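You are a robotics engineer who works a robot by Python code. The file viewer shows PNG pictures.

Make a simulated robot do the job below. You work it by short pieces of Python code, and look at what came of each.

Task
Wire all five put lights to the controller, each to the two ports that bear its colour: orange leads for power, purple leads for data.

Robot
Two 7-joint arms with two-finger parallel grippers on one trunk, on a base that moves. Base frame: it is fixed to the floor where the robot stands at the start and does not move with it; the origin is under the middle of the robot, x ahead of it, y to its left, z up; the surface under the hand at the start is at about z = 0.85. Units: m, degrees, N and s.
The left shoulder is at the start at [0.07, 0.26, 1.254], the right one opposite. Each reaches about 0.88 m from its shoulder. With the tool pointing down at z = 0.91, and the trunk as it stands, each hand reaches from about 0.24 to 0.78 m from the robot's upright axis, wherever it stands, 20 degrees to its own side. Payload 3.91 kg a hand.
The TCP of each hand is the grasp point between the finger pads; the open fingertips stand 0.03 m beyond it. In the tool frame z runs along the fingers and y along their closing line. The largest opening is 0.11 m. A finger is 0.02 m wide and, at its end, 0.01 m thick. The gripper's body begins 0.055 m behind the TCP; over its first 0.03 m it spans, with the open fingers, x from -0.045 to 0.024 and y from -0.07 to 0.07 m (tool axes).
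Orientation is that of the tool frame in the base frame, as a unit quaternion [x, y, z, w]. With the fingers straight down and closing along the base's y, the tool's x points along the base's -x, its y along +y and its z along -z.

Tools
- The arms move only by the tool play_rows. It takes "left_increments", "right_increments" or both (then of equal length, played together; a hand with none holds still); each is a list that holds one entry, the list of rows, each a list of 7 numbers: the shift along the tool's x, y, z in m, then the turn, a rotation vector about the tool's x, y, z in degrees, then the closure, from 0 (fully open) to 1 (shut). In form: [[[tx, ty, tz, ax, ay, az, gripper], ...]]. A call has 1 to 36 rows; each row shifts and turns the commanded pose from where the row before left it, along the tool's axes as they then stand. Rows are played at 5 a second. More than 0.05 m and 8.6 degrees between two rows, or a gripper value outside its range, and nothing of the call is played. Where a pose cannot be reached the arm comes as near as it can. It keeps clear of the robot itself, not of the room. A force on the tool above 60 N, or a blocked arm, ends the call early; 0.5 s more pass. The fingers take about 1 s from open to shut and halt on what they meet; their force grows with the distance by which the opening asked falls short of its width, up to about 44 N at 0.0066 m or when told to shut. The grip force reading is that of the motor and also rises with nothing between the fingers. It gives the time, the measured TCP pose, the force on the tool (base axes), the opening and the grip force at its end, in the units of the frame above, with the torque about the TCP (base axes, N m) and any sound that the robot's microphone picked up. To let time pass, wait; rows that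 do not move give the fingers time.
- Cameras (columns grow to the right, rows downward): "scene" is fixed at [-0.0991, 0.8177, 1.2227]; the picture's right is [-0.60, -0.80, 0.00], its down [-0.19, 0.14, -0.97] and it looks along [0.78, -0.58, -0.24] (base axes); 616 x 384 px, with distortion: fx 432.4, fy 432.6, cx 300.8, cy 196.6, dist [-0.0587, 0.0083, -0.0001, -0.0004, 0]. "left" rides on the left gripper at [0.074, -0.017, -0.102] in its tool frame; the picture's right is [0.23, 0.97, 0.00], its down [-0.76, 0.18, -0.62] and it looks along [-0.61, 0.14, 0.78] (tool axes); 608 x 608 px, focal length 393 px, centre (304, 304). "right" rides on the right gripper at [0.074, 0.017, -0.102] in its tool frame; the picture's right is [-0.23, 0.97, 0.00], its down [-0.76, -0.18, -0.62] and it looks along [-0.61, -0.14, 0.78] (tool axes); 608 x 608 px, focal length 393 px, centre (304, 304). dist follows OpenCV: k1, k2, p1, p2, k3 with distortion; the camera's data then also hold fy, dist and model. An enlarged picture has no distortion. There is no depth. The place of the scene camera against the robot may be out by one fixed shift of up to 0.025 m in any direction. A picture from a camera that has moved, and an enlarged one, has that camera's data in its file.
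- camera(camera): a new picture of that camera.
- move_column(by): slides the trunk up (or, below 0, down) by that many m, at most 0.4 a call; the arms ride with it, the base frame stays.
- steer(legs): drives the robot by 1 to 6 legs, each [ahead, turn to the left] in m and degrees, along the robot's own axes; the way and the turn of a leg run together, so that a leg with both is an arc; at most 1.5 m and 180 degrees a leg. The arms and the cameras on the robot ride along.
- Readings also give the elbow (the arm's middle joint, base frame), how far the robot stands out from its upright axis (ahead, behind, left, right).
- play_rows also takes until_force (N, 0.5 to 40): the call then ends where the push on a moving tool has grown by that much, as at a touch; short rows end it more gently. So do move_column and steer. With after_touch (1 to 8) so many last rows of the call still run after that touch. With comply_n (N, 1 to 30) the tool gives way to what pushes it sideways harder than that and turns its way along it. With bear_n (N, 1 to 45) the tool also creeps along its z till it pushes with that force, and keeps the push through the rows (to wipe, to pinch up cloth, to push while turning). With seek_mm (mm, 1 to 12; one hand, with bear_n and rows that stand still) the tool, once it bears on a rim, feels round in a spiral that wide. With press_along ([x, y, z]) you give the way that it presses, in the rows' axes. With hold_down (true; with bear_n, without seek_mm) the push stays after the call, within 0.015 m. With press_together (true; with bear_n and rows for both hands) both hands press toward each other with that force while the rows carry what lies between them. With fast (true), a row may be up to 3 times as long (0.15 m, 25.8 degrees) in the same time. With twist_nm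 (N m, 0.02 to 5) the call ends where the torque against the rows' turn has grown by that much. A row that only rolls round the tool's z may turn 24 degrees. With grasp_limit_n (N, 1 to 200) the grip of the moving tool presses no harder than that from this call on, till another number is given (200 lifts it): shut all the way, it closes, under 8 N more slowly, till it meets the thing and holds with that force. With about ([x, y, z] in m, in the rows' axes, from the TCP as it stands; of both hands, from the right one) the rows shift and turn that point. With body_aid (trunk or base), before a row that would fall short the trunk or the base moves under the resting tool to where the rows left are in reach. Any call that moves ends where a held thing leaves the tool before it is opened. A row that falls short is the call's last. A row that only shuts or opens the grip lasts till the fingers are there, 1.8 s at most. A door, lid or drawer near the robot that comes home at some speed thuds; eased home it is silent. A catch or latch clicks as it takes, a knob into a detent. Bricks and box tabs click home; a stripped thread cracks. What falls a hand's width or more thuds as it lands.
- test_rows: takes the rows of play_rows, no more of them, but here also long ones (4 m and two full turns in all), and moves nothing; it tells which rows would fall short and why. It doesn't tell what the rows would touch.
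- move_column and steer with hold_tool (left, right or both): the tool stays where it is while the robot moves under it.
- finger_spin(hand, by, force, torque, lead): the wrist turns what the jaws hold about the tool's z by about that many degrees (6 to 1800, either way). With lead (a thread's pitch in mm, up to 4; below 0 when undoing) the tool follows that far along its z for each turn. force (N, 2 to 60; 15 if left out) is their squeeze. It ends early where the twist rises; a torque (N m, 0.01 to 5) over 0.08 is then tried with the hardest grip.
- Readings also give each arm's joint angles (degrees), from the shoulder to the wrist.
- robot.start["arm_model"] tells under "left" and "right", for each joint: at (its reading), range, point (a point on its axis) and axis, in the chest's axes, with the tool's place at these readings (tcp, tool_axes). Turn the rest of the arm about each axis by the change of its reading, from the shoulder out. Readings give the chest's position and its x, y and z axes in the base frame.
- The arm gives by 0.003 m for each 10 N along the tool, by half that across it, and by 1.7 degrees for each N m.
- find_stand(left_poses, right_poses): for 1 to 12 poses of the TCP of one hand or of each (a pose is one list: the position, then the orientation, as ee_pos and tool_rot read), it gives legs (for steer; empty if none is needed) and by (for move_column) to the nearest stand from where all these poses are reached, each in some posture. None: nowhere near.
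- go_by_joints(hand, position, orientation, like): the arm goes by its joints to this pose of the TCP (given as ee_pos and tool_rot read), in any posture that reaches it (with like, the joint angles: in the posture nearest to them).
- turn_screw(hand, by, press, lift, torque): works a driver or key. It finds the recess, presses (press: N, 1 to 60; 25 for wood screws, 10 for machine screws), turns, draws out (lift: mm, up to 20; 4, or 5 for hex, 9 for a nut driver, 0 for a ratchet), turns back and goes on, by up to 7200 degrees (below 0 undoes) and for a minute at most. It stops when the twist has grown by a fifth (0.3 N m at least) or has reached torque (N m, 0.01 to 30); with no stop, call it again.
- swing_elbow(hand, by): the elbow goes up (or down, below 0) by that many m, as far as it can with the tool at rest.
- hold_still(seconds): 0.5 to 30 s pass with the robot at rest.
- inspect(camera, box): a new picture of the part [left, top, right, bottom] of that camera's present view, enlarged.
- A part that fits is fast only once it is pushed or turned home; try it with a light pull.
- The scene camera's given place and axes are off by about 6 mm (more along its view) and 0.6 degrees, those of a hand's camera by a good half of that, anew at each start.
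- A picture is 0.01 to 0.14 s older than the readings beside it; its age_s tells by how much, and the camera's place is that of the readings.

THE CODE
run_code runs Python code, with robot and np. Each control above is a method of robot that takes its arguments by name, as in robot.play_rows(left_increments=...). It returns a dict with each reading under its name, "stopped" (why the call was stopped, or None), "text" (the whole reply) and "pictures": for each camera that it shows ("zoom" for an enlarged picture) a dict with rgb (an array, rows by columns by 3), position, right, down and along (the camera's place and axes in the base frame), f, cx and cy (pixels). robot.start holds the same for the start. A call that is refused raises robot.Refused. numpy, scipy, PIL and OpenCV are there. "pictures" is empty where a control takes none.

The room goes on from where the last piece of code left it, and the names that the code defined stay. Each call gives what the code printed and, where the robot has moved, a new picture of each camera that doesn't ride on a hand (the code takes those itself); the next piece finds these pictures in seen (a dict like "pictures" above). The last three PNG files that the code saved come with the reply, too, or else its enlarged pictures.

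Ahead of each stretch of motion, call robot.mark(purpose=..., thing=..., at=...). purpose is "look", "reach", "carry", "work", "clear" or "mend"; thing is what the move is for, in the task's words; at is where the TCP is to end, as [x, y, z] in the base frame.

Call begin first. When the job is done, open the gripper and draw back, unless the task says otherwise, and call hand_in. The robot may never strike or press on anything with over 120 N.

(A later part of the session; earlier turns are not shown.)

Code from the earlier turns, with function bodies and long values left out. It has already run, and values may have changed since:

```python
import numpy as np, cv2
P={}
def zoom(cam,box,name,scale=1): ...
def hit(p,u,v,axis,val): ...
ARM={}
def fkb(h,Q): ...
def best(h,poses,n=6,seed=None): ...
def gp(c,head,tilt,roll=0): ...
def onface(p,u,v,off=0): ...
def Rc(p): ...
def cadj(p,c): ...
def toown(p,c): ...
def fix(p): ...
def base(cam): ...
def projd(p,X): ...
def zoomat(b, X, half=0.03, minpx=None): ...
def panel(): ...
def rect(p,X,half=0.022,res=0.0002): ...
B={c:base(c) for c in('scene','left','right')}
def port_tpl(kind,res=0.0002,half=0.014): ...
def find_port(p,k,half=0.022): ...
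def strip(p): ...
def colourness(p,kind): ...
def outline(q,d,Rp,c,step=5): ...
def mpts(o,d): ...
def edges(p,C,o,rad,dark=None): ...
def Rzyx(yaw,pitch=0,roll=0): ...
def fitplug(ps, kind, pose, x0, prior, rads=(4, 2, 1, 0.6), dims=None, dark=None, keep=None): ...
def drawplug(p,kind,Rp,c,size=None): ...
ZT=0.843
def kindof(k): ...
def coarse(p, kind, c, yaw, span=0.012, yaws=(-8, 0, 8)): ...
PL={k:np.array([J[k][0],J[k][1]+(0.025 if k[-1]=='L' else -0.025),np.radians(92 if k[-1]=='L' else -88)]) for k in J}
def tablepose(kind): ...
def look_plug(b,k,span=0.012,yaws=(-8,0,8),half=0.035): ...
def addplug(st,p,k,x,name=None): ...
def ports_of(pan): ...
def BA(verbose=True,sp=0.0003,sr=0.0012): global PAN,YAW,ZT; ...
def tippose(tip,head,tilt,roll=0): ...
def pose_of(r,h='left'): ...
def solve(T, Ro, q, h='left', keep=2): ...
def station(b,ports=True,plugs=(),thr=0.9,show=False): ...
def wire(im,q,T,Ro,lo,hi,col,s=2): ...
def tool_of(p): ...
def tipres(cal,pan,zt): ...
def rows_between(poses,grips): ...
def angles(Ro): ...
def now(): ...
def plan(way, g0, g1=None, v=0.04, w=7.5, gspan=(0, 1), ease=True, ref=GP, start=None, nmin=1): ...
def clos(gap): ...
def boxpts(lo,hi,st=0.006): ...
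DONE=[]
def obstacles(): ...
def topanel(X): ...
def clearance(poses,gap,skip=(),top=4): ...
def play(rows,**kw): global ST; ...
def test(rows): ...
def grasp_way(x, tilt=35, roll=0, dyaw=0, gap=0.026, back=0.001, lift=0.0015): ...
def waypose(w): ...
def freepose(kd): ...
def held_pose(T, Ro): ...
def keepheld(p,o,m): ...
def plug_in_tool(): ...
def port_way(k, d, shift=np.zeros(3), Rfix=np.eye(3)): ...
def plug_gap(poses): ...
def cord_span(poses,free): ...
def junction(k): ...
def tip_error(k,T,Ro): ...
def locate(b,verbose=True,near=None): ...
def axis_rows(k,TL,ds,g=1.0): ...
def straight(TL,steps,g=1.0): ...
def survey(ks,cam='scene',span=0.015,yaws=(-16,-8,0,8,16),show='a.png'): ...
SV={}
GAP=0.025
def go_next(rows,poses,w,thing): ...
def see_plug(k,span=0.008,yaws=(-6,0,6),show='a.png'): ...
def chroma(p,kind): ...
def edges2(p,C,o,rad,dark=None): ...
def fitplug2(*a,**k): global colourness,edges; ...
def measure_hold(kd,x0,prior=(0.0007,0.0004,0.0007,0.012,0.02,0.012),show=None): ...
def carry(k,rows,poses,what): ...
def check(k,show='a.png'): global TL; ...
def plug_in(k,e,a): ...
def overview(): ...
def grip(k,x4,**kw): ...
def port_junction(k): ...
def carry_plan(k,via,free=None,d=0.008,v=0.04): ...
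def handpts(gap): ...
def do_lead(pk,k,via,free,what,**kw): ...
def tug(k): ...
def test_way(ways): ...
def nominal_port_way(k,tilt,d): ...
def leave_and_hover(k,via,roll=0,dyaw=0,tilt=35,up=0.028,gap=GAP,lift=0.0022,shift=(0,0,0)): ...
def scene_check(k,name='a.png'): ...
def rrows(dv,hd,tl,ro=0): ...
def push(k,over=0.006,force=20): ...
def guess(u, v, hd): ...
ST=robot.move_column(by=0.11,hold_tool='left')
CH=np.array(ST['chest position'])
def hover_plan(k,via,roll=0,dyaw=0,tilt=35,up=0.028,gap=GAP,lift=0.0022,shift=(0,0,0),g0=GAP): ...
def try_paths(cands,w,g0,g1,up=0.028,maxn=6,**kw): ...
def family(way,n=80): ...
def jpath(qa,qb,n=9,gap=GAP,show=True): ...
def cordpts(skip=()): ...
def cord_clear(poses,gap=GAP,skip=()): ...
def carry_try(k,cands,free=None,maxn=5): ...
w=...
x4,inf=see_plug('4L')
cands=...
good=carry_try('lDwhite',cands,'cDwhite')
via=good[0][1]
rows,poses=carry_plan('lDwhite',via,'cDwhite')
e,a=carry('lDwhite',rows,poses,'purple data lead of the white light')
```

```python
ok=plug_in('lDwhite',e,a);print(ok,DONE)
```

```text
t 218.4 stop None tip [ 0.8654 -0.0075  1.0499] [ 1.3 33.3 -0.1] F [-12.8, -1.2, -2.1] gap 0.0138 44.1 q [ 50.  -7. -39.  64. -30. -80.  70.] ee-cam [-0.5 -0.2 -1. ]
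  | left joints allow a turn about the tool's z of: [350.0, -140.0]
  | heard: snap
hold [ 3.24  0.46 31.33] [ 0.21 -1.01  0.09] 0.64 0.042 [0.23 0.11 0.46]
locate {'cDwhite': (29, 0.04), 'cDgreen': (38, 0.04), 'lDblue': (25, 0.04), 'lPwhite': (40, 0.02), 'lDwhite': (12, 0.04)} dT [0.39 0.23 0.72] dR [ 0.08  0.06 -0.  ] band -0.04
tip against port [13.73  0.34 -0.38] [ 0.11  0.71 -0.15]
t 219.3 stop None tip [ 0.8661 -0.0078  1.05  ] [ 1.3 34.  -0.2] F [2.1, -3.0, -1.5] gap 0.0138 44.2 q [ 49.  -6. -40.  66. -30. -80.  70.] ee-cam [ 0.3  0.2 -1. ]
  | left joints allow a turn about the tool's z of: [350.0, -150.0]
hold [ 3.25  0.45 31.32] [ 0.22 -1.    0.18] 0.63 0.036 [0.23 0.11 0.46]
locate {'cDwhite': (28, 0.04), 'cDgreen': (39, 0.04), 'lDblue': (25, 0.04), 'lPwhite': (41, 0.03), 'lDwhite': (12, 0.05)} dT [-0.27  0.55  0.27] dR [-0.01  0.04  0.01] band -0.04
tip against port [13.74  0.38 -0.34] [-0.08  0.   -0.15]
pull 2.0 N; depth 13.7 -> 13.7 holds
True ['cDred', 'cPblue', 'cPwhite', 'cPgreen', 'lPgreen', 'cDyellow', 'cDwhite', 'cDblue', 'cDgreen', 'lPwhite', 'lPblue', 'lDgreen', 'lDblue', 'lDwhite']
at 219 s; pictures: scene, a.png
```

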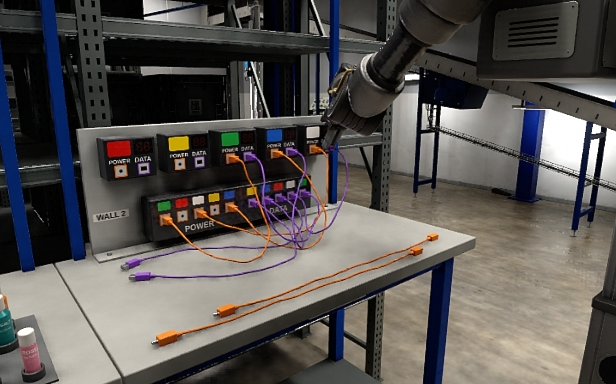

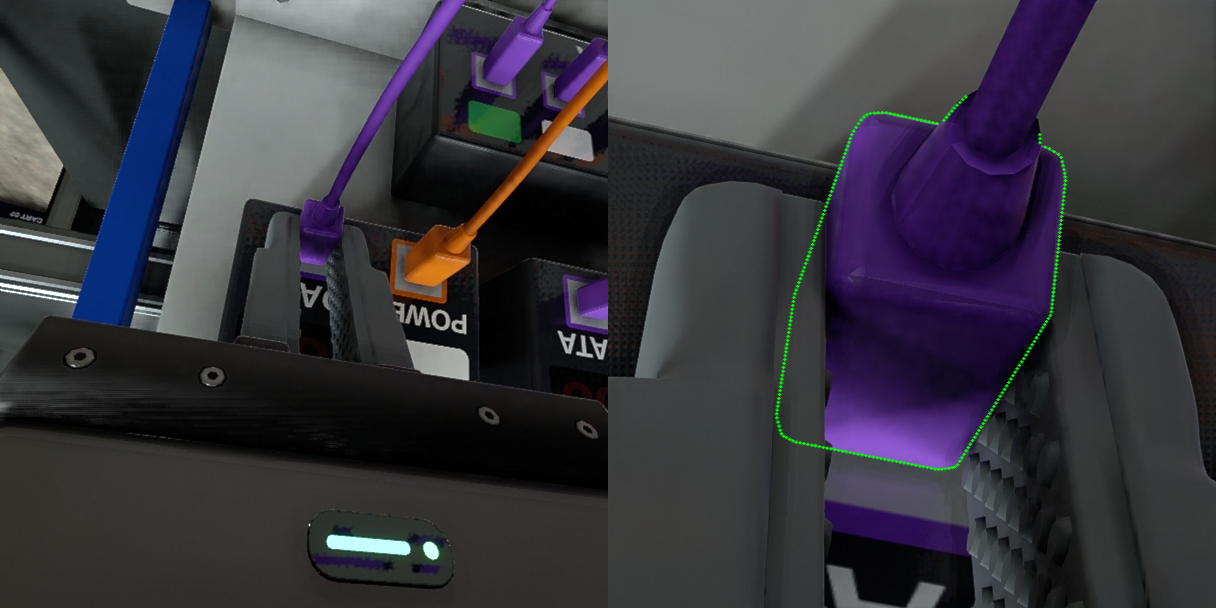

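```python
for k in ['cPyellow','cPred']:
    for tilt in (35,42,50):
        ps=[waypose(nominal_port_way(k,tilt,d)) for d in (0.03,0.008,-0.0105)]
        print(k,tilt,clearance(ps,GAP,top=4),cord_clear(ps))
```

```text
cPyellow 35 [('finger', 'ctrl', -19.3, 2), ('shank', 'ctrl', -2.0, 2), ('body', 'lPgreen', -0.1, 2), ('body', 'light2', 6.1, 2)] (3, 1)
cPyellow 42 [('finger', 'ctrl', -18.6, 2), ('shank', 'ctrl', 2.0, 2), ('body', 'lPgreen', 7.9, 2), ('shank', 'cPblue', 11.7, 1)] (1, 1)
cPyellow 50 [('finger', 'ctrl', -17.7, 2), ('shank', 'ctrl', 6.3, 2), ('shank', 'cPblue', 8.4, 2), ('shank', 'cPwhite', 8.5, 2)] (1, 1)
cPred 35 [('finger', 'ctrl', -19.3, 2), ('shank', 'ctrl', -2.0, 2), ('body', 'light1', 6.1, 2), ('finger', 'cPwhite', 12.0, 1)] (20, 0)
cPred 42 [('finger', 'ctrl', -18.6, 2), ('shank', 'ctrl', 2.0, 2), ('shank', 'cPwhite', 11.7, 1), ('shank', 'cPgreen', 11.7, 1)] (20, 0)
cPred 50 [('finger', 'ctrl', -17.7, 2), ('shank', 'ctrl', 6.3, 2), ('shank', 'cPwhite', 8.4, 2), ('shank', 'cPgreen', 8.5, 2)] (20, 2)
at 219 s; pictures: none, as the robot has not moved
```

```python
for k in ['cPyellow','cPred']:
    for tilt in (35,42,50):
        ps=[waypose(nominal_port_way(k,tilt,d)) for d in (0.055,0.03,0.012)]
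        print(k,tilt,clearance(ps,GAP,top=4),cord_clear(ps))
B['scene']=base('scene');B['right']=base('right')
zoom('scene',[145,140,345,275],'b',1.9);zoom('right',[380,60,608,260],'c',1.6)
```

```text
cPyellow 35 [('finger', 'ctrl', 3.2, 2), ('finger', 'cPblue', 12.0, 2), ('finger', 'cPwhite', 12.0, 2), ('body', 'lPgreen', 14.1, 2)] (2, 2)
cPyellow 42 [('finger', 'ctrl', 3.9, 2), ('shank', 'cPblue', 12.0, 2), ('shank', 'cPwhite', 12.0, 2), ('finger', 'cPblue', 12.0, 2)] (4, 2)
cPyellow 50 [('finger', 'ctrl', 4.8, 2), ('shank', 'cPblue', 9.4, 2), ('shank', 'cPwhite', 9.4, 2), ('finger', 'cPblue', 12.0, 2)] (3, 2)
cPred 35 [('finger', 'ctrl', 3.2, 2), ('finger', 'cPwhite', 12.0, 2), ('finger', 'cPgreen', 12.0, 1), ('shank', 'cPwhite', 14.8, 2)] (20, 1)
cPred 42 [('finger', 'ctrl', 3.9, 2), ('shank', 'cPwhite', 12.0, 2), ('shank', 'cPgreen', 12.0, 2), ('finger', 'cPwhite', 12.0, 2)] (20, 2)
cPred 50 [('finger', 'ctrl', 4.8, 2), ('shank', 'cPwhite', 9.4, 2), ('shank', 'cPgreen', 9.4, 2), ('finger', 'cPwhite', 12.0, 2)] (20, 1)
b (385, 616, 3) 1223.3 467.5 161.2
c (608, 608, 3) 1047.9 -202.7 688.0
at 219 s; pictures: b.png, c.png
```

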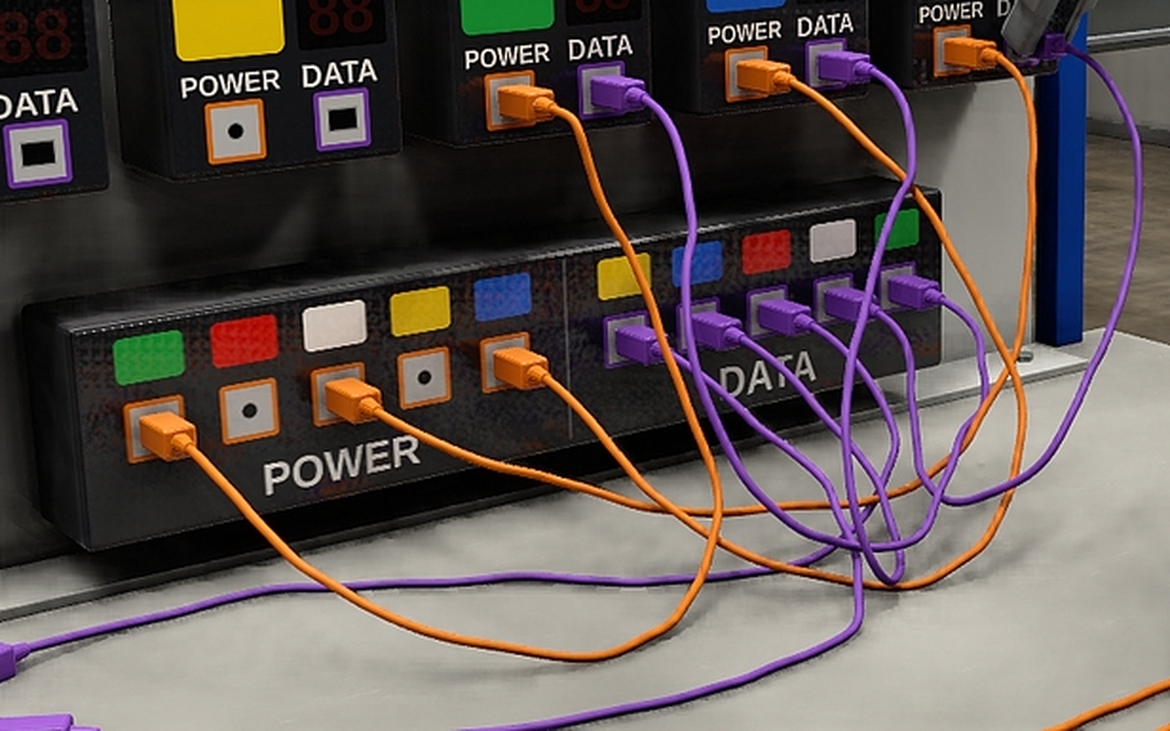

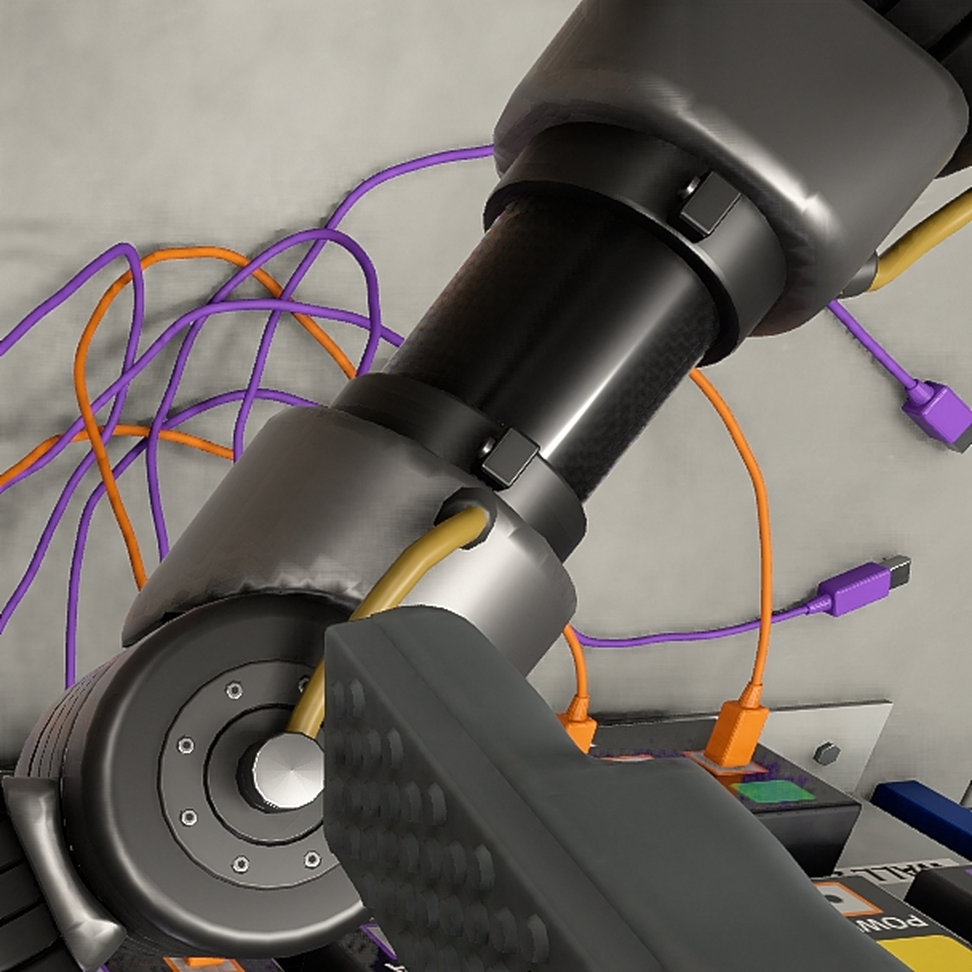

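```python
CH=np.array(ST['chest_position']) if 'chest_position' in ST else CH
print(CH,ST['left_joint angles'],ARM['left']['rg'].T)
survey(['2R','1R'],show='a.png')
for k_ in ['2R','1R']:
    family(grasp_way(SV[k_],35,0,0,GAP,back=0.0033,lift=0.0022))
family(nominal_port_way('cPyellow',35,0.012));family(nominal_port_way('cPred',35,0.012))
```

```text
[0.1621 0.0014 1.4116] [48.8, -6.0, -40.0, 66.3, -29.5, -80.3, 70.3] [[ -66.  -23. -147.    2.  -84. -115. -172.]
 [ 170.  147.  147.  144.   84.  115.  172.]]
2R [ 0.519  -0.0574] -88.7 moved [ 0.7 -0.9] 0.91 0.131
1R [0.4825 0.0526] -90.0 moved [ 0.7 -0.9] 0.83 0.14
[  0.5191  -0.0596   0.8562 -88.688   35.       0.    ]
     [  74.   -1. -147.   96.    3.  -20.   82.] 0
     [  56.   15. -111.   95.  -25.  -23.   60.] 36
     [ 42.  17. -89.  94. -39. -28.  48.] 40
     [ 27.  14. -63.  92. -54. -36.  34.] 30
     [ 13.   5. -36.  89. -68. -49.  19.] 16
     [  5.  -8. -13.  87. -79. -63.   4.] 5
[  0.4825   0.0504   0.8562 -90.0109  35.       0.    ]
     [  71.   18. -147.  108.    6.  -22.   63.] 0
     [  61.   28. -125.  108.  -12.  -22.   54.] 22
     [ 45.  34. -99. 107. -30. -24.  45.] 37
     [ 31.  34. -76. 106. -44. -28.  38.] 38
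     [ 18.  29. -54. 105. -58. -32.  31.] 26
     [  6.  17. -28. 102. -78. -41.  22.] 6
     [  -8.  -21.   -6.  104.   67. -105. -153.] 2
[ 0.8536  0.3646  0.9246  1.7    35.      0.    ]
     [  86.   29. -147.   73.  -11.  -17.  143.] 0
     [  77.   36. -122.   72.  -21.  -21.  126.] 25
     [ 66.  40. -99.  71. -29. -25. 111.] 48
     [ 55.  40. -75.  70. -34. -31.  97.] 50
     [ 44.  37. -52.  69. -38. -38.  82.] 46
     [ 34.  30. -28.  69. -38. -47.  63.] 46
     [ 28.  20.  -8.  70. -34. -56.  41.] 43
     [ 26.  10.   7.  72. -23. -62.  16.] 33
     [ 26.   2.  17.  73.  -8. -65.  -7.] 25
     [ 34. -11.  36.  72.  21. -62. -54.] 12
     [  64.  -20.   91.   69.   38.  -40. -118.] 3
[ 0.851   0.4506  0.9246  1.7    35.      0.    ]
     [  78.   42. -128.   66.  -15.  -11.  122.] 19
     [  69.   45. -105.   65.  -23.  -14.  109.] 42
     [ 58.  46. -82.  64. -30. -19.  96.] 54
     [ 47.  44. -57.  63. -36. -26.  81.] 48
     [ 38.  39. -34.  62. -40. -34.  66.] 44
     [ 32.  31. -12.  62. -41. -44.  48.] 43
     [ 29.  17.  14.  64. -33. -57.  16.] 40
     [ 30.   9.  26.  66. -21. -63.  -6.] 32
     [ 34.  -0.  38.  67.   0. -65. -37.] 23
at 219 s; pictures: a.png
```

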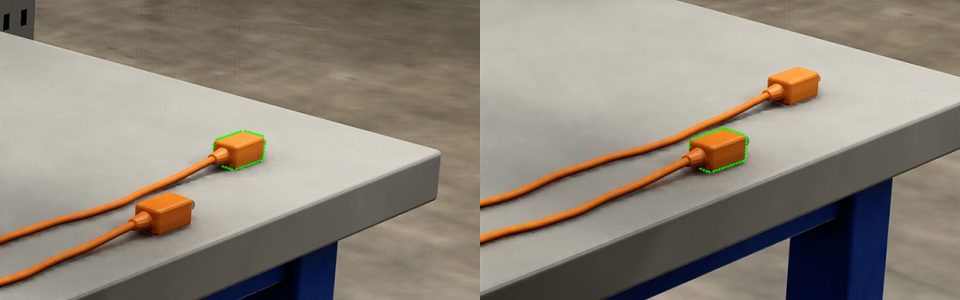

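```python
for k_ in ['2R','1R']: PL[k_]=SV[k_].copy()
rows,poses,w=leave_and_hover('2R',[[0.72,-0.03,1.07,-10,35,0],[0.57,-0.06,0.98,-60,35,0]])
r2_,_=plan([w],clos(GAP),start=poses[-1]);print('  ',test(rows+r2_),cord_clear(poses[3:]))
g2=list(grasp_way(PL['2R'],35,0,0,GAP,back=0.0033,lift=0.0022));g1=list(grasp_way(PL['1R'],35,0,0,GAP,back=0.0033,lift=0.0022))
seq=[[0.83,-0.008,1.07,1,35,0],[0.72,-0.03,1.07,-10,35,0],[0.57,-0.06,0.98,-60,35,0],g2,[0.525,-0.03,0.90,-85,35,0],[0.56,0.20,0.98,-45,35,0],[0.66,0.40,0.96,-5,35,0],list(nominal_port_way('cPyellow',35,0.055)),list(nominal_port_way('cPyellow',35,0.012)),
     [0.72,0.40,0.98,0,35,0],[0.55,0.25,0.97,-45,35,0],g1,[0.49,0.08,0.90,-85,35,0],[0.55,0.3,0.97,-45,35,0],[0.68,0.45,0.96,-3,35,0],list(nominal_port_way('cPred',35,0.012))]
print(test_way(seq))
```

```text
16 [('finger', 'lDwhite', 61.4, 0), ('finger', 'lPwhite', 68.1, 0), ('shank', 'lDwhite', 89.6, 0), ('shank', 'lPwhite', 91.8, 0)] every row is in reach
   every row is in reach (45, 0)
every row is in reach
at 219 s; pictures: scene
```

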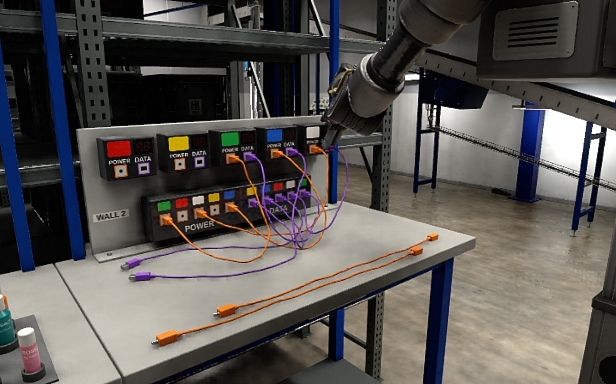

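```python
go_next(rows,poses,w,'orange power lead for the yellow light')
x4,inf=see_plug('2R');print(ST['left_elbow'])
```

```text
t 225.7 stop None tip [ 0.5168 -0.0585  0.8846] [-88.3  35.   -0.1] F [-0.1, -0.5, -0.4] gap 0.025 0.1 q [  59.   15. -111.  100.  -26.  -25.   65.] ee-cam [ 0.  -0.5 -1.6]
  | left joints allow a turn about the tool's z of: [250.0, -150.0]
2R [ 0.5168 -0.0585] -88.0 dz 0.2 off [-2.2 -1.1] 0.98 0.022
[0.5449, 0.3357, 1.2134]
at 226 s; pictures: scene, a.png
```

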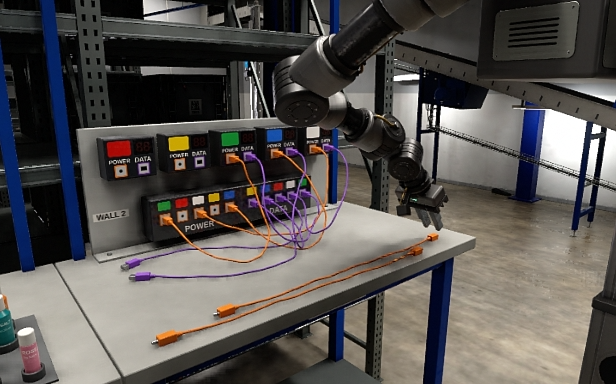

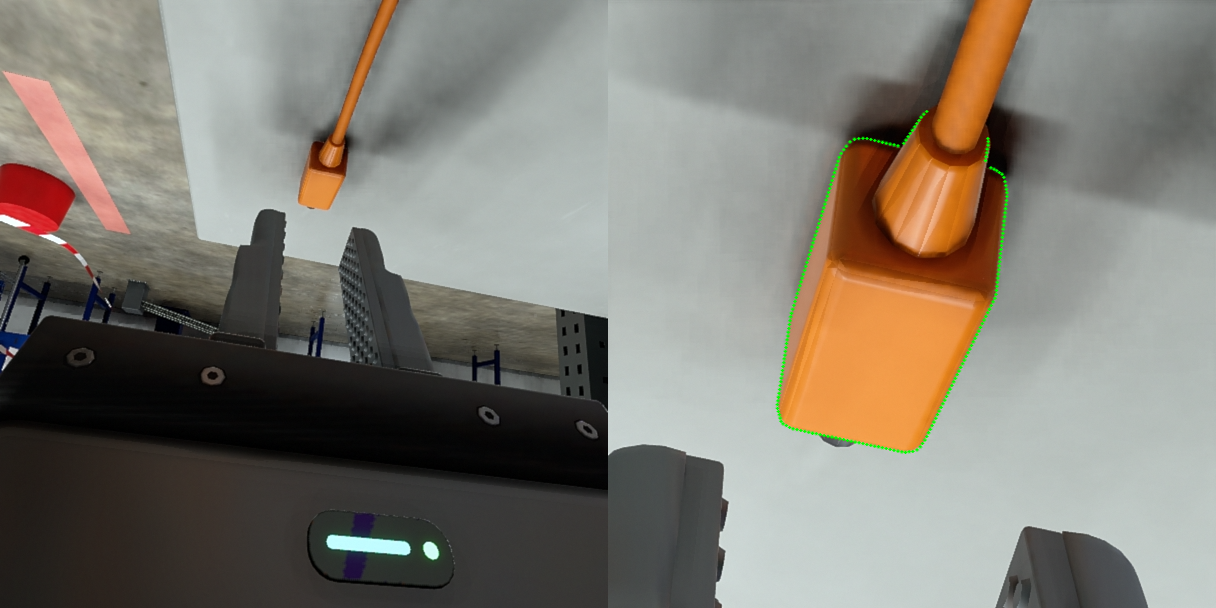

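```python
grip('2R',x4)
cands=[[[0.523,-0.035,0.895,-84,35,0],[x1,y1,0.97,h1,35,0],[x2,y2,z2,-2,35,0]] for x1,y1,h1 in [(0.57,0.20,-45),(0.59,0.24,-35)] for x2,y2,z2 in [(0.70,0.39,0.96),(0.73,0.385,0.955)]]
good=carry_try('cPyellow',cands,'2L')
```

```text
t 227.6 stop None tip [ 0.5166 -0.0598  0.8564] [-88.   35.1  -0.1] F [0.0, -1.8, 0.9] gap 0.0137 44.1 q [  56.   14. -113.   95.  -23.  -23.   61.] ee-cam [-0.7  0.8 -1. ]
  | left joints allow a turn about the tool's z of: [250.0, -160.0]
elbow [0.5372, 0.3269, 1.1968]
expect [ 2.8309  0.2    30.1602]
hold [ 2.84  0.24 30.37] [ 0.46 -0.56 -0.12] 0.61 0.038 [0.28 0.13 0.55]
4 of 4 every row is in reach
(19, [[0.523, -0.035, 0.895, -84, 35, 0], [0.57, 0.2, 0.97, -45, 35, 0], [0.7, 0.39, 0.96, -2, 35, 0]], (34, 14), 0.537, [('finger', 'cPblue', 16.5, 16)])
(19, [[0.523, -0.035, 0.895, -84, 35, 0], [0.57, 0.2, 0.97, -45, 35, 0], [0.73, 0.385, 0.955, -2, 35, 0]], (35, 14), 0.537, [('finger', 'cPblue', 16.5, 16)])
(19, [[0.523, -0.035, 0.895, -84, 35, 0], [0.59, 0.24, 0.97, -35, 35, 0], [0.7, 0.39, 0.96, -2, 35, 0]], (34, 14), 0.537, [('finger', 'cPblue', 16.5, 16)])
(19, [[0.523, -0.035, 0.895, -84, 35, 0], [0.59, 0.24, 0.97, -35, 35, 0], [0.73, 0.385, 0.955, -2, 35, 0]], (34, 14), 0.537, [('finger', 'cPblue', 16.5, 16)])
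at 228 s; pictures: scene, a.png
```

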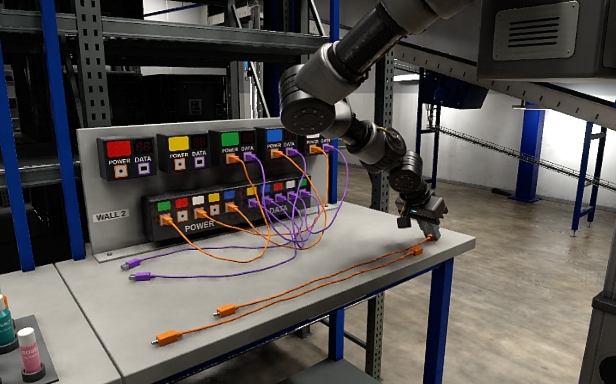

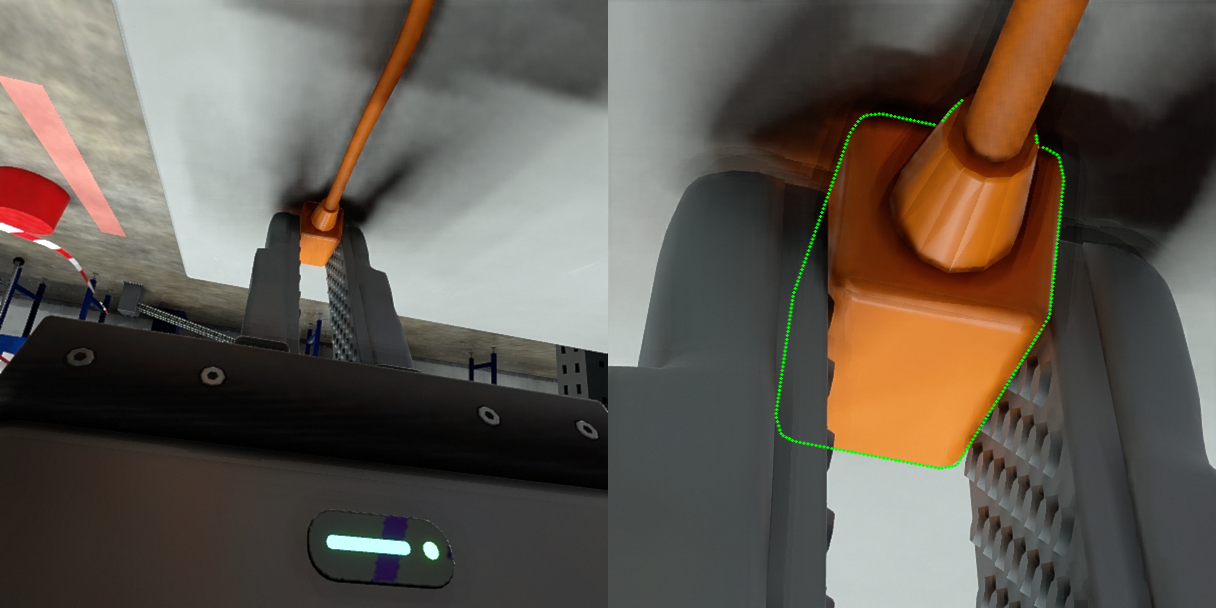

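```python
via=[[0.523,-0.04,0.895,-86,35,0],[0.595,0.21,0.985,-50,35,0],[0.70,0.39,0.96,-4,35,0]]
rows,poses=carry_plan('cPyellow',via,'2L');print(cord_clear(poses[2:-3],0.015))
if test(rows)=='every row is in reach':
    e,a=carry('cPyellow',rows,poses,'orange power lead for the yellow light')
    overview()
```

```text
20 [('finger', 'cPblue', 16.5, 19), ('finger', 'cPwhite', 17.2, 20), ('body', 'lPgreen', 18.0, 20), ('finger', 'ctrl', 20.4, 20)] tip gap 8.0 span 0.537 every row is in reach
(32, 15)
t 232.1 stop None tip [0.84   0.3612 0.9257] [ 1.  34.4  0.3] F [-1.1, 0.2, -0.1] gap 0.0137 44.5 q [  68.   41. -103.   75.  -28.  -26.  114.] ee-cam [ 0.9  0.6 -1.6]
  | left joints allow a turn about the tool's z of: [310.0, -240.0]
hold [ 2.75  0.26 30.54] [-0.16 -0.71 -0.28] 0.64 0.02 [0.24 0.11 0.46]
locate {'cPgreen': (49, 0.04), 'cPred': (76, 0.01), 'cPwhite': (21, 0.03), 'cPyellow': (8, 0.02), 'cPblue': (39, 0.04), 'cDyellow': (41, 0.04)} dT [-1.84  1.3  -0.96] dR [0.08 0.03 0.05] band 0.01
tip against port [-5.97 -1.75  0.13] [ 0.06 -0.12 -0.85]
b (385, 616, 3) 724.4 361.4 79.0
at 232 s; pictures: scene, a.png, r.png, b.png
```

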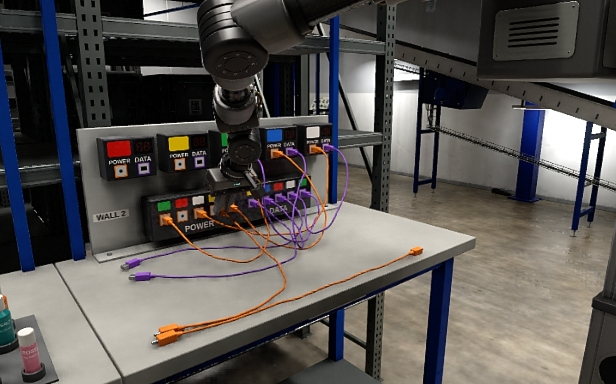

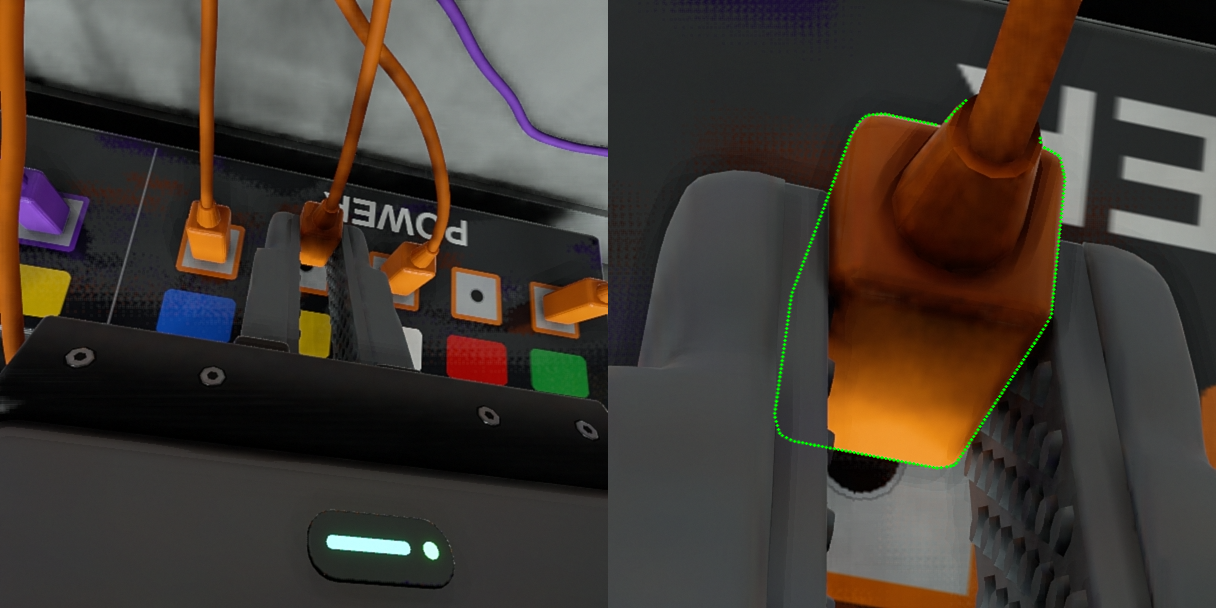

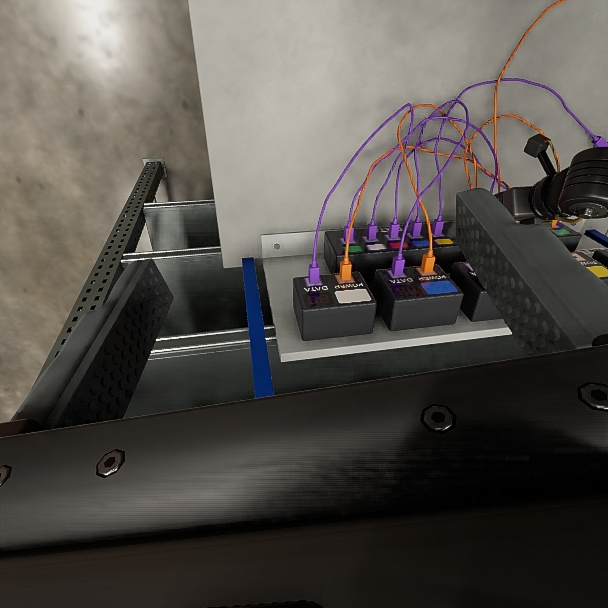

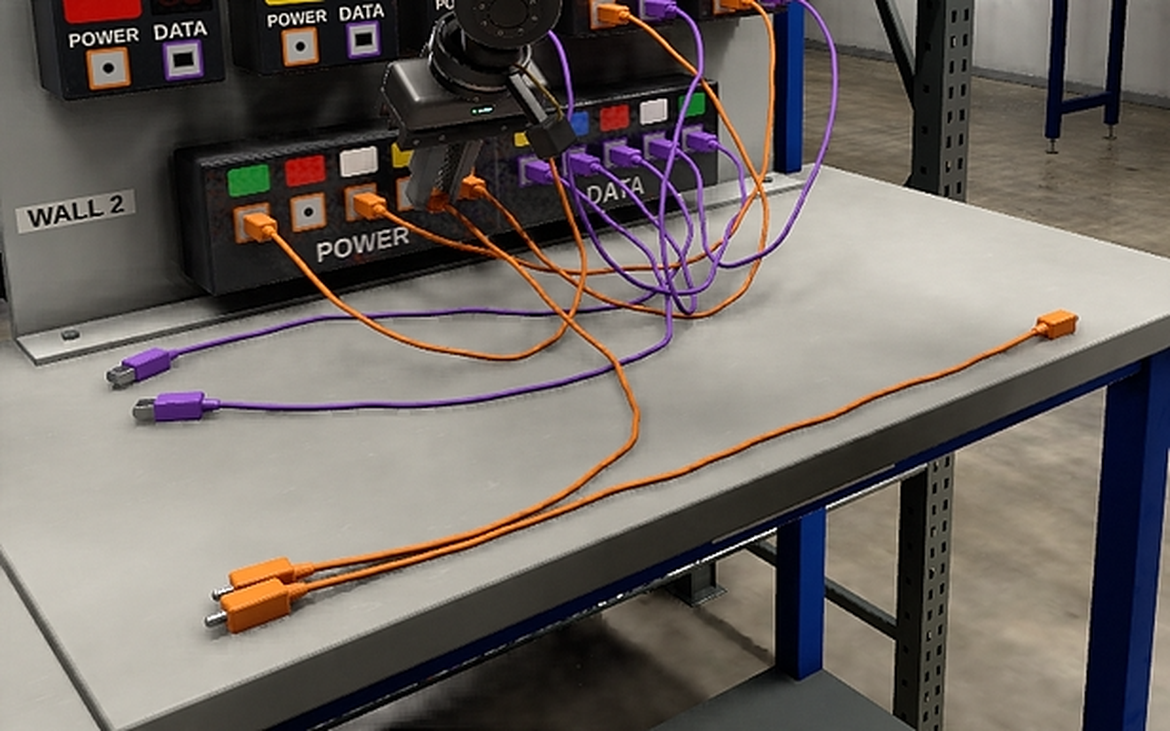

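```python
ok=plug_in('cPyellow',e,a);print(ok,DONE)
B['scene']=base('scene');zoom('scene',[130,290,250,365],'b',1.6)
```

```text
t 234.8 stop None tip [0.8548 0.3641 0.9252] [ 1.8 33.7  0.4] F [-9.7, -0.5, -1.5] gap 0.0137 44.4 q [  68.   38. -102.   69.  -30.  -24.  114.] ee-cam [ 0.8  1.6 -1. ]
  | left joints allow a turn about the tool's z of: [310.0, -250.0]
  | heard: snap
hold [ 2.71  0.3  30.62] [-0.15 -0.58 -0.31] 0.63 0.017 [0.22 0.1  0.44]
locate {'cPgreen': (46, 0.02), 'cPred': (76, 0.01), 'cPwhite': (34, 0.17), 'cPyellow': (11, 0.02), 'cPblue': (40, 0.02), 'cDyellow': (24, 0.03)} dT [-0.85  0.44 -0.38] dR [0.03 0.01 0.05] band 0.0
tip against port [ 9.98  0.18 -0.07] [ 0.12  0.7  -0.01]
t 235.7 stop None tip [0.8549 0.3648 0.925 ] [ 2.  34.3  0.3] F [1.1, 0.1, -1.6] gap 0.0137 43.7 q [  68.   39. -101.   70.  -29.  -25.  114.] ee-cam [ 0.8  0.8 -1.2]
  | left joints allow a turn about the tool's z of: [310.0, -250.0]
hold [ 2.67  0.32 30.68] [-0.13 -0.56 -0.22] 0.63 0.026 [0.22 0.1  0.44]
locate {'cPgreen': (45, 0.02), 'cPred': (76, 0.01), 'cPwhite': (34, 0.15), 'cPyellow': (11, 0.02), 'cPblue': (40, 0.03), 'cDyellow': (24, 0.04)} dT [-0.9  -0.3  -0.33] dR [0.03 0.01 0.04] band 0.0
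tip against port [10.06  0.24 -0.04] [0.12 0.12 0.19]
pull 1.1 N; depth 10.0 -> 10.1 holds
True ['cDred', 'cPblue', 'cPwhite', 'cPgreen', 'lPgreen', 'cDyellow', 'cDwhite', 'cDblue', 'cDgreen', 'lPwhite', 'lPblue', 'lDgreen', 'lDblue', 'lDwhite', 'cPyellow']
b (385, 616, 3) 2145.3 865.5 -465.0
at 236 s; pictures: scene, a.png, b.png
```

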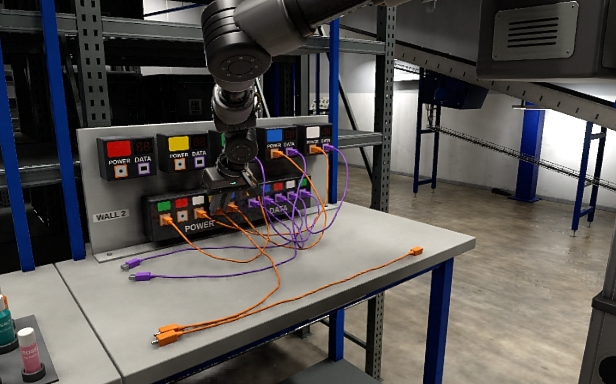

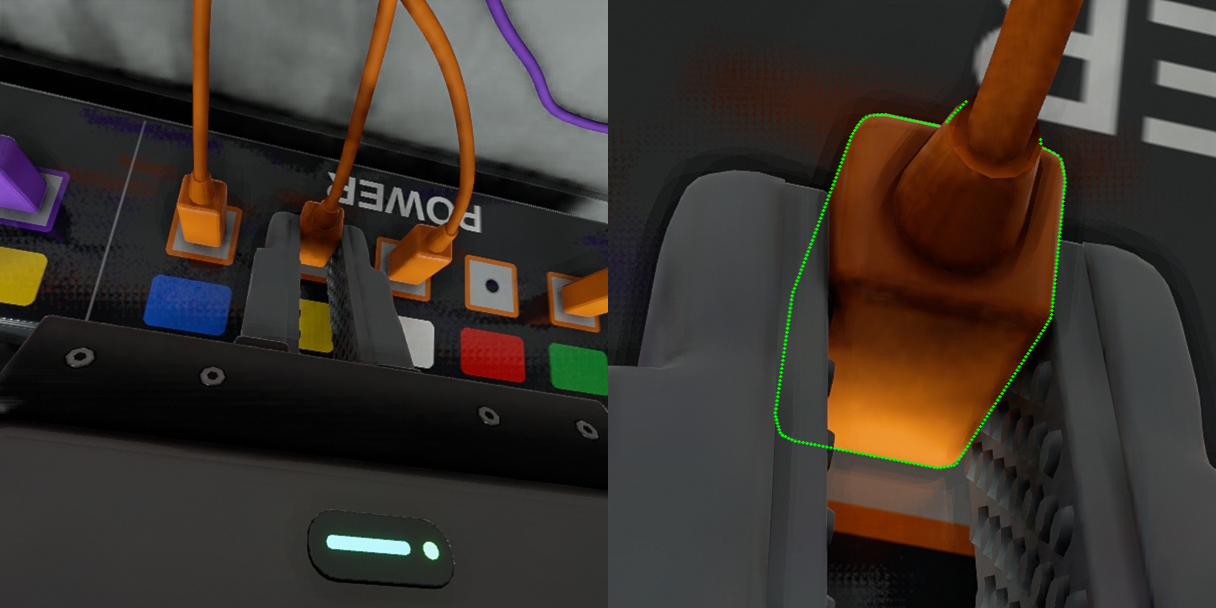

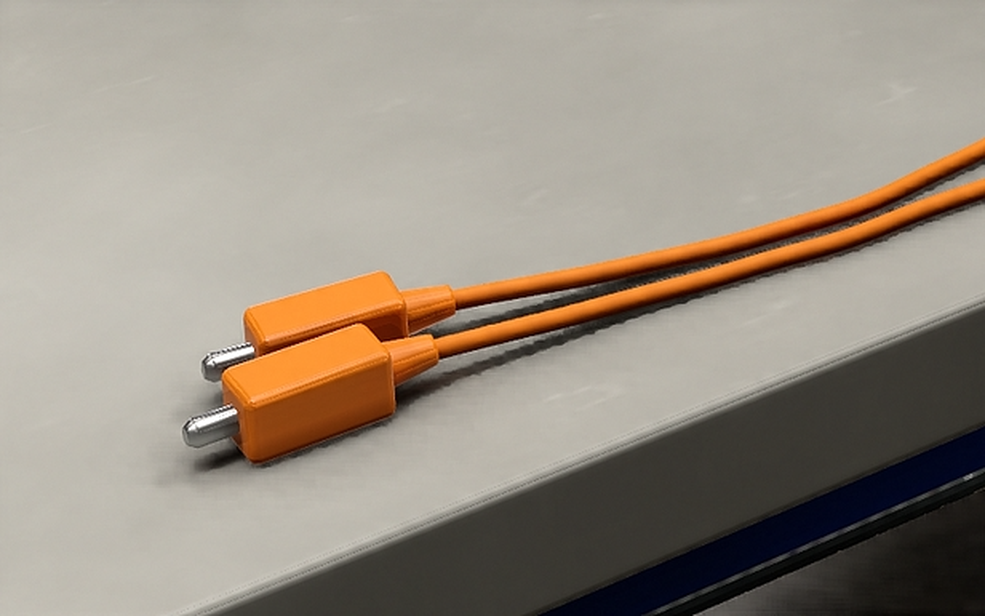

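```python
PL['2L']=np.array([0.499,0.627,np.radians(93)])
survey(['2L','1L','7L','10L','1R'],span=0.008,yaws=(-8,0,8),show='a.png')
family(grasp_way(SV['7L'],35,0,0,GAP,back=0.0033,lift=0.0022))
```

```text
2L [0.4961 0.6276] 84.2 moved [-2.9  0.6] 0.54 0.033
1L [0.4784 0.6377] 90.3 moved [-0.1  0.2] 0.51 0.069
7L [0.7254 0.5956] 60.0 moved [0. 0.] 0.99 0.098
10L [0.8071 0.5919] 112.5 moved [-0.2  0. ] 0.77 0.061
1R [0.4824 0.0528] -89.9 moved [-0.1  0.1] 0.92 0.117
[ 0.7265  0.5975  0.8562 60.0275 35.      0.    ]
     [  76.   36. -147.   62.  -32.  -20. -168.] 0
     [  66.   44. -118.   60.  -38.  -30.  172.] 0
     [ 57.  47. -96.  60. -40. -38. 158.] 14
     [ 44.  48. -69.  60. -38. -47. 140.] 32
     [ 33.  45. -47.  61. -33. -54. 121.] 51
     [ 24.  40. -27.  63. -22. -60.  99.] 55
     [ 19.  33. -14.  65.  -7. -63.  75.] 52
     [ 18.  26.  -4.  65.   8. -63.  53.] 49
     [ 19.  19.   5.  63.  22. -60.  30.] 42
     [ 23.  10.  19.  61.  34. -53.   6.] 33
     [ 35.  -1.  49.  60.  40. -37. -29.] 22
     [ 49.  -5.  82.  61.  33. -22. -58.] 18
at 236 s; pictures: none, as the robot has not moved
```

```python
q=fix(dict(B['scene'],cam='scene')) if 'cam' not in B['scene'] else fix(B['scene'])
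zoom('scene',[0,235,240,384],'b',1.9)
p=P['b'];p['cam']='scene';q=fix(p)
def tp(u,v,z=ZT): return hit(q,u/1.9,v/1.9,2,z).round(4)
```

```text
b (385, 616, 3) 1059.2 765.1 -93.1
at 236 s; pictures: b.png
```

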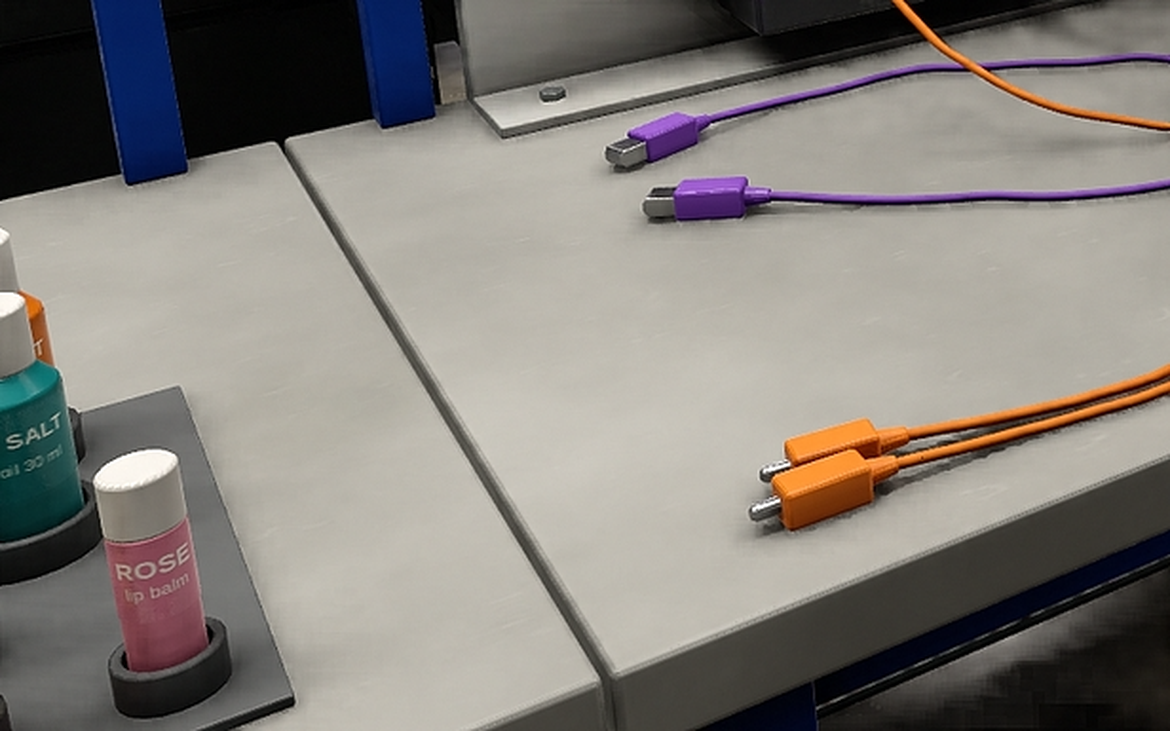

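```python
print('seam',tp(615,672),tp(290,145),'front edge',tp(1165,462),'tray',tp(292,705),tp(180,390))
print('cord2',[tp(u,v,ZT+0.003)[:2] for u,v in [(1000,418),(1100,396),(1165,373)]])
print('cord1',[tp(u,v,ZT+0.003)[:2] for u,v in [(1000,437),(1100,409),(1165,390)]])
overview();p=P['b'];p['cam']='scene';q=fix(p)
print('cord2',[tp(u,v,ZT+0.002)[:2] for u,v in [(500,525),(560,495),(600,465),(632,440),(636,410),(615,365)]])
print('cord1',[tp(u,v,ZT+0.002)[:2] for u,v in [(500,532),(600,497),(700,465),(800,425),(900,390),(1000,350)]])
print('yellowD',[tp(u,v,ZT+0.002)[:2] for u,v in [(300,406),(400,405),(500,396),(600,372),(660,345)]])
print('edge',[tp(u,v)[:2] for u,v in [(120,730),(600,545),(1160,328)]])
```

```text
seam [0.4356 0.7132 0.8475] [0.9225 0.7279 0.8475] front edge [0.4368 0.538  0.8475] tray [0.475  0.7876 0.8475] [0.6923 0.7933 0.8475]
cord2 [array([0.4912, 0.5716]), array([0.4835, 0.5376]), array([0.4837, 0.5117])]
cord1 [array([0.4798, 0.5768]), array([0.4756, 0.5417]), array([0.4733, 0.5176])]
b (385, 616, 3) 724.4 361.4 79.0
cord2 [array([0.483 , 0.5058]), array([0.4917, 0.4635]), array([0.5081, 0.4265]), array([0.5235, 0.3935]), array([0.5568, 0.3673]), array([0.6247, 0.3371])]
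cord1 [array([0.4766, 0.5094]), array([0.4764, 0.4475]), array([0.4732, 0.3812]), array([0.478 , 0.3009]), array([0.4778, 0.2152]), array([0.4836, 0.1117])]
yellowD [array([0.6915, 0.5315]), array([0.6542, 0.4809]), array([0.6276, 0.424 ]), array([0.6209, 0.3518]), array([0.6353, 0.292 ])]
edge [array([0.4343, 0.7108]), array([0.437 , 0.4736]), array([ 0.4439, -0.0159])]
at 236 s; pictures: r.png, b.png
```

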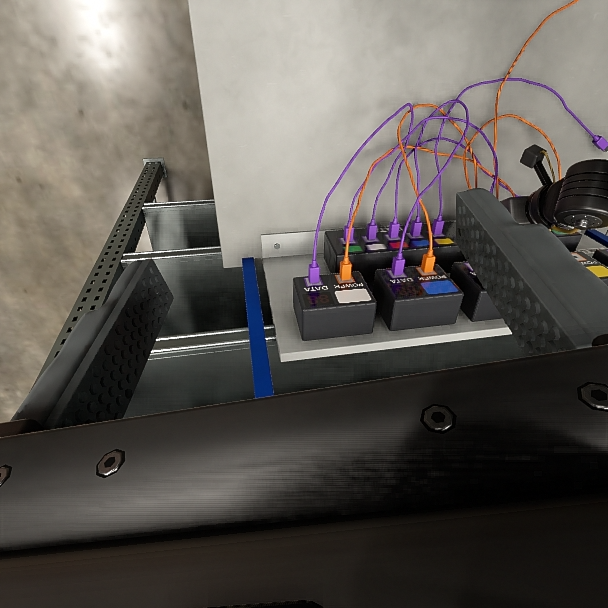

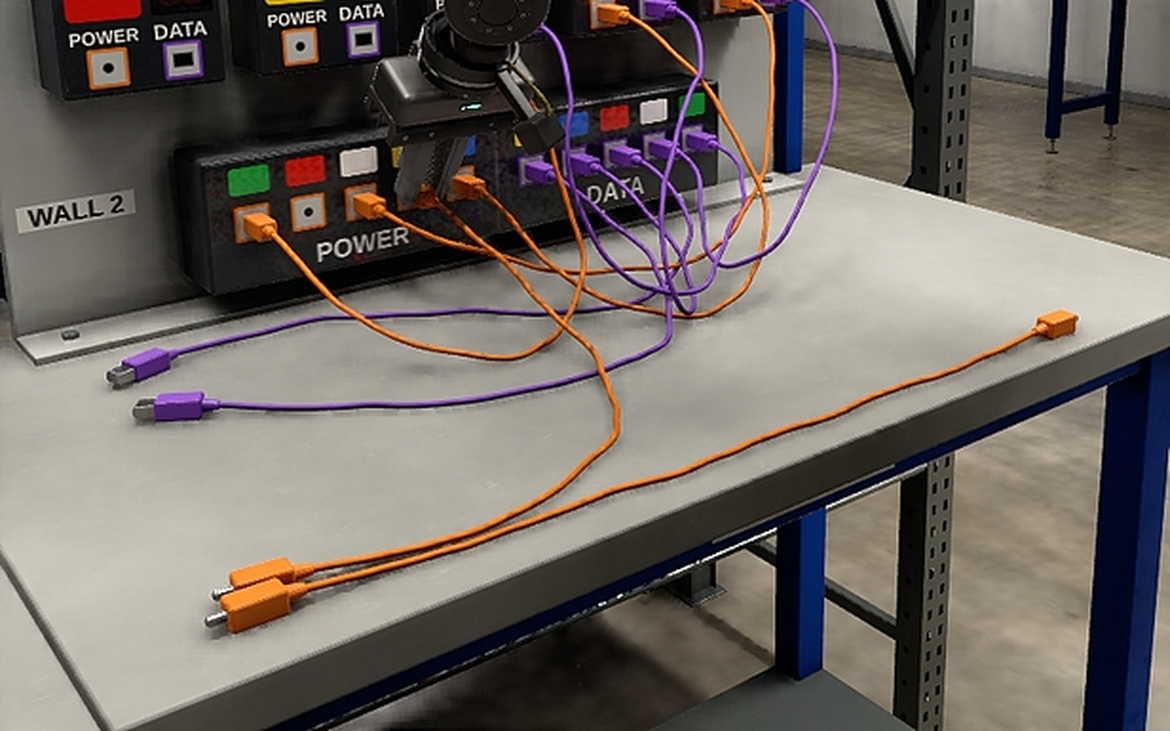

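```python
PL['2L']=SV['2L'].copy();PL['1R']=SV['1R'].copy()
rows,poses,w=leave_and_hover('1R',[[0.73,0.38,0.975,-2,35,0],[0.57,0.25,0.975,-45,35,0]])
r2_,_=plan([w],clos(GAP),start=poses[-1]);t_=test(rows+r2_);print('  ',t_,cord_clear(poses[3:]),clearance(poses[:5],GAP))
if t_=='every row is in reach':
    go_next(rows,poses,w,'orange power lead for the red light')
    x4,inf=see_plug('1R')
```

```text
18 [('finger', 'cPwhite', 66.9, 0), ('finger', 'cPyellow', 67.6, 0), ('finger', 'cPblue', 72.4, 0), ('body', 'lPgreen', 79.1, 0)] every row is in reach
   every row is in reach (37, 0) [('finger', 'ctrl', 1.8, 0), ('finger', 'cPyellow', 4.4, 0), ('body', 'lPgreen', 11.3, 0), ('finger', 'cPwhite', 11.9, 0)]
t 240.6 stop None tip [0.479  0.0499 0.8829] [-89.8  35.3   0. ] F [-0.2, -0.3, -0.1] gap 0.0245 0.0 q [  57.   32. -114.  112.  -21.  -25.   53.] ee-cam [-0.5 -0.9 -0.1]
  | left joints allow a turn about the tool's z of: [230.0, -130.0]
1R [0.4808 0.0519] -89.5 dz 0.5 off [-1.6 -0.9] 0.94 0.02
at 241 s; pictures: scene, a.png
```

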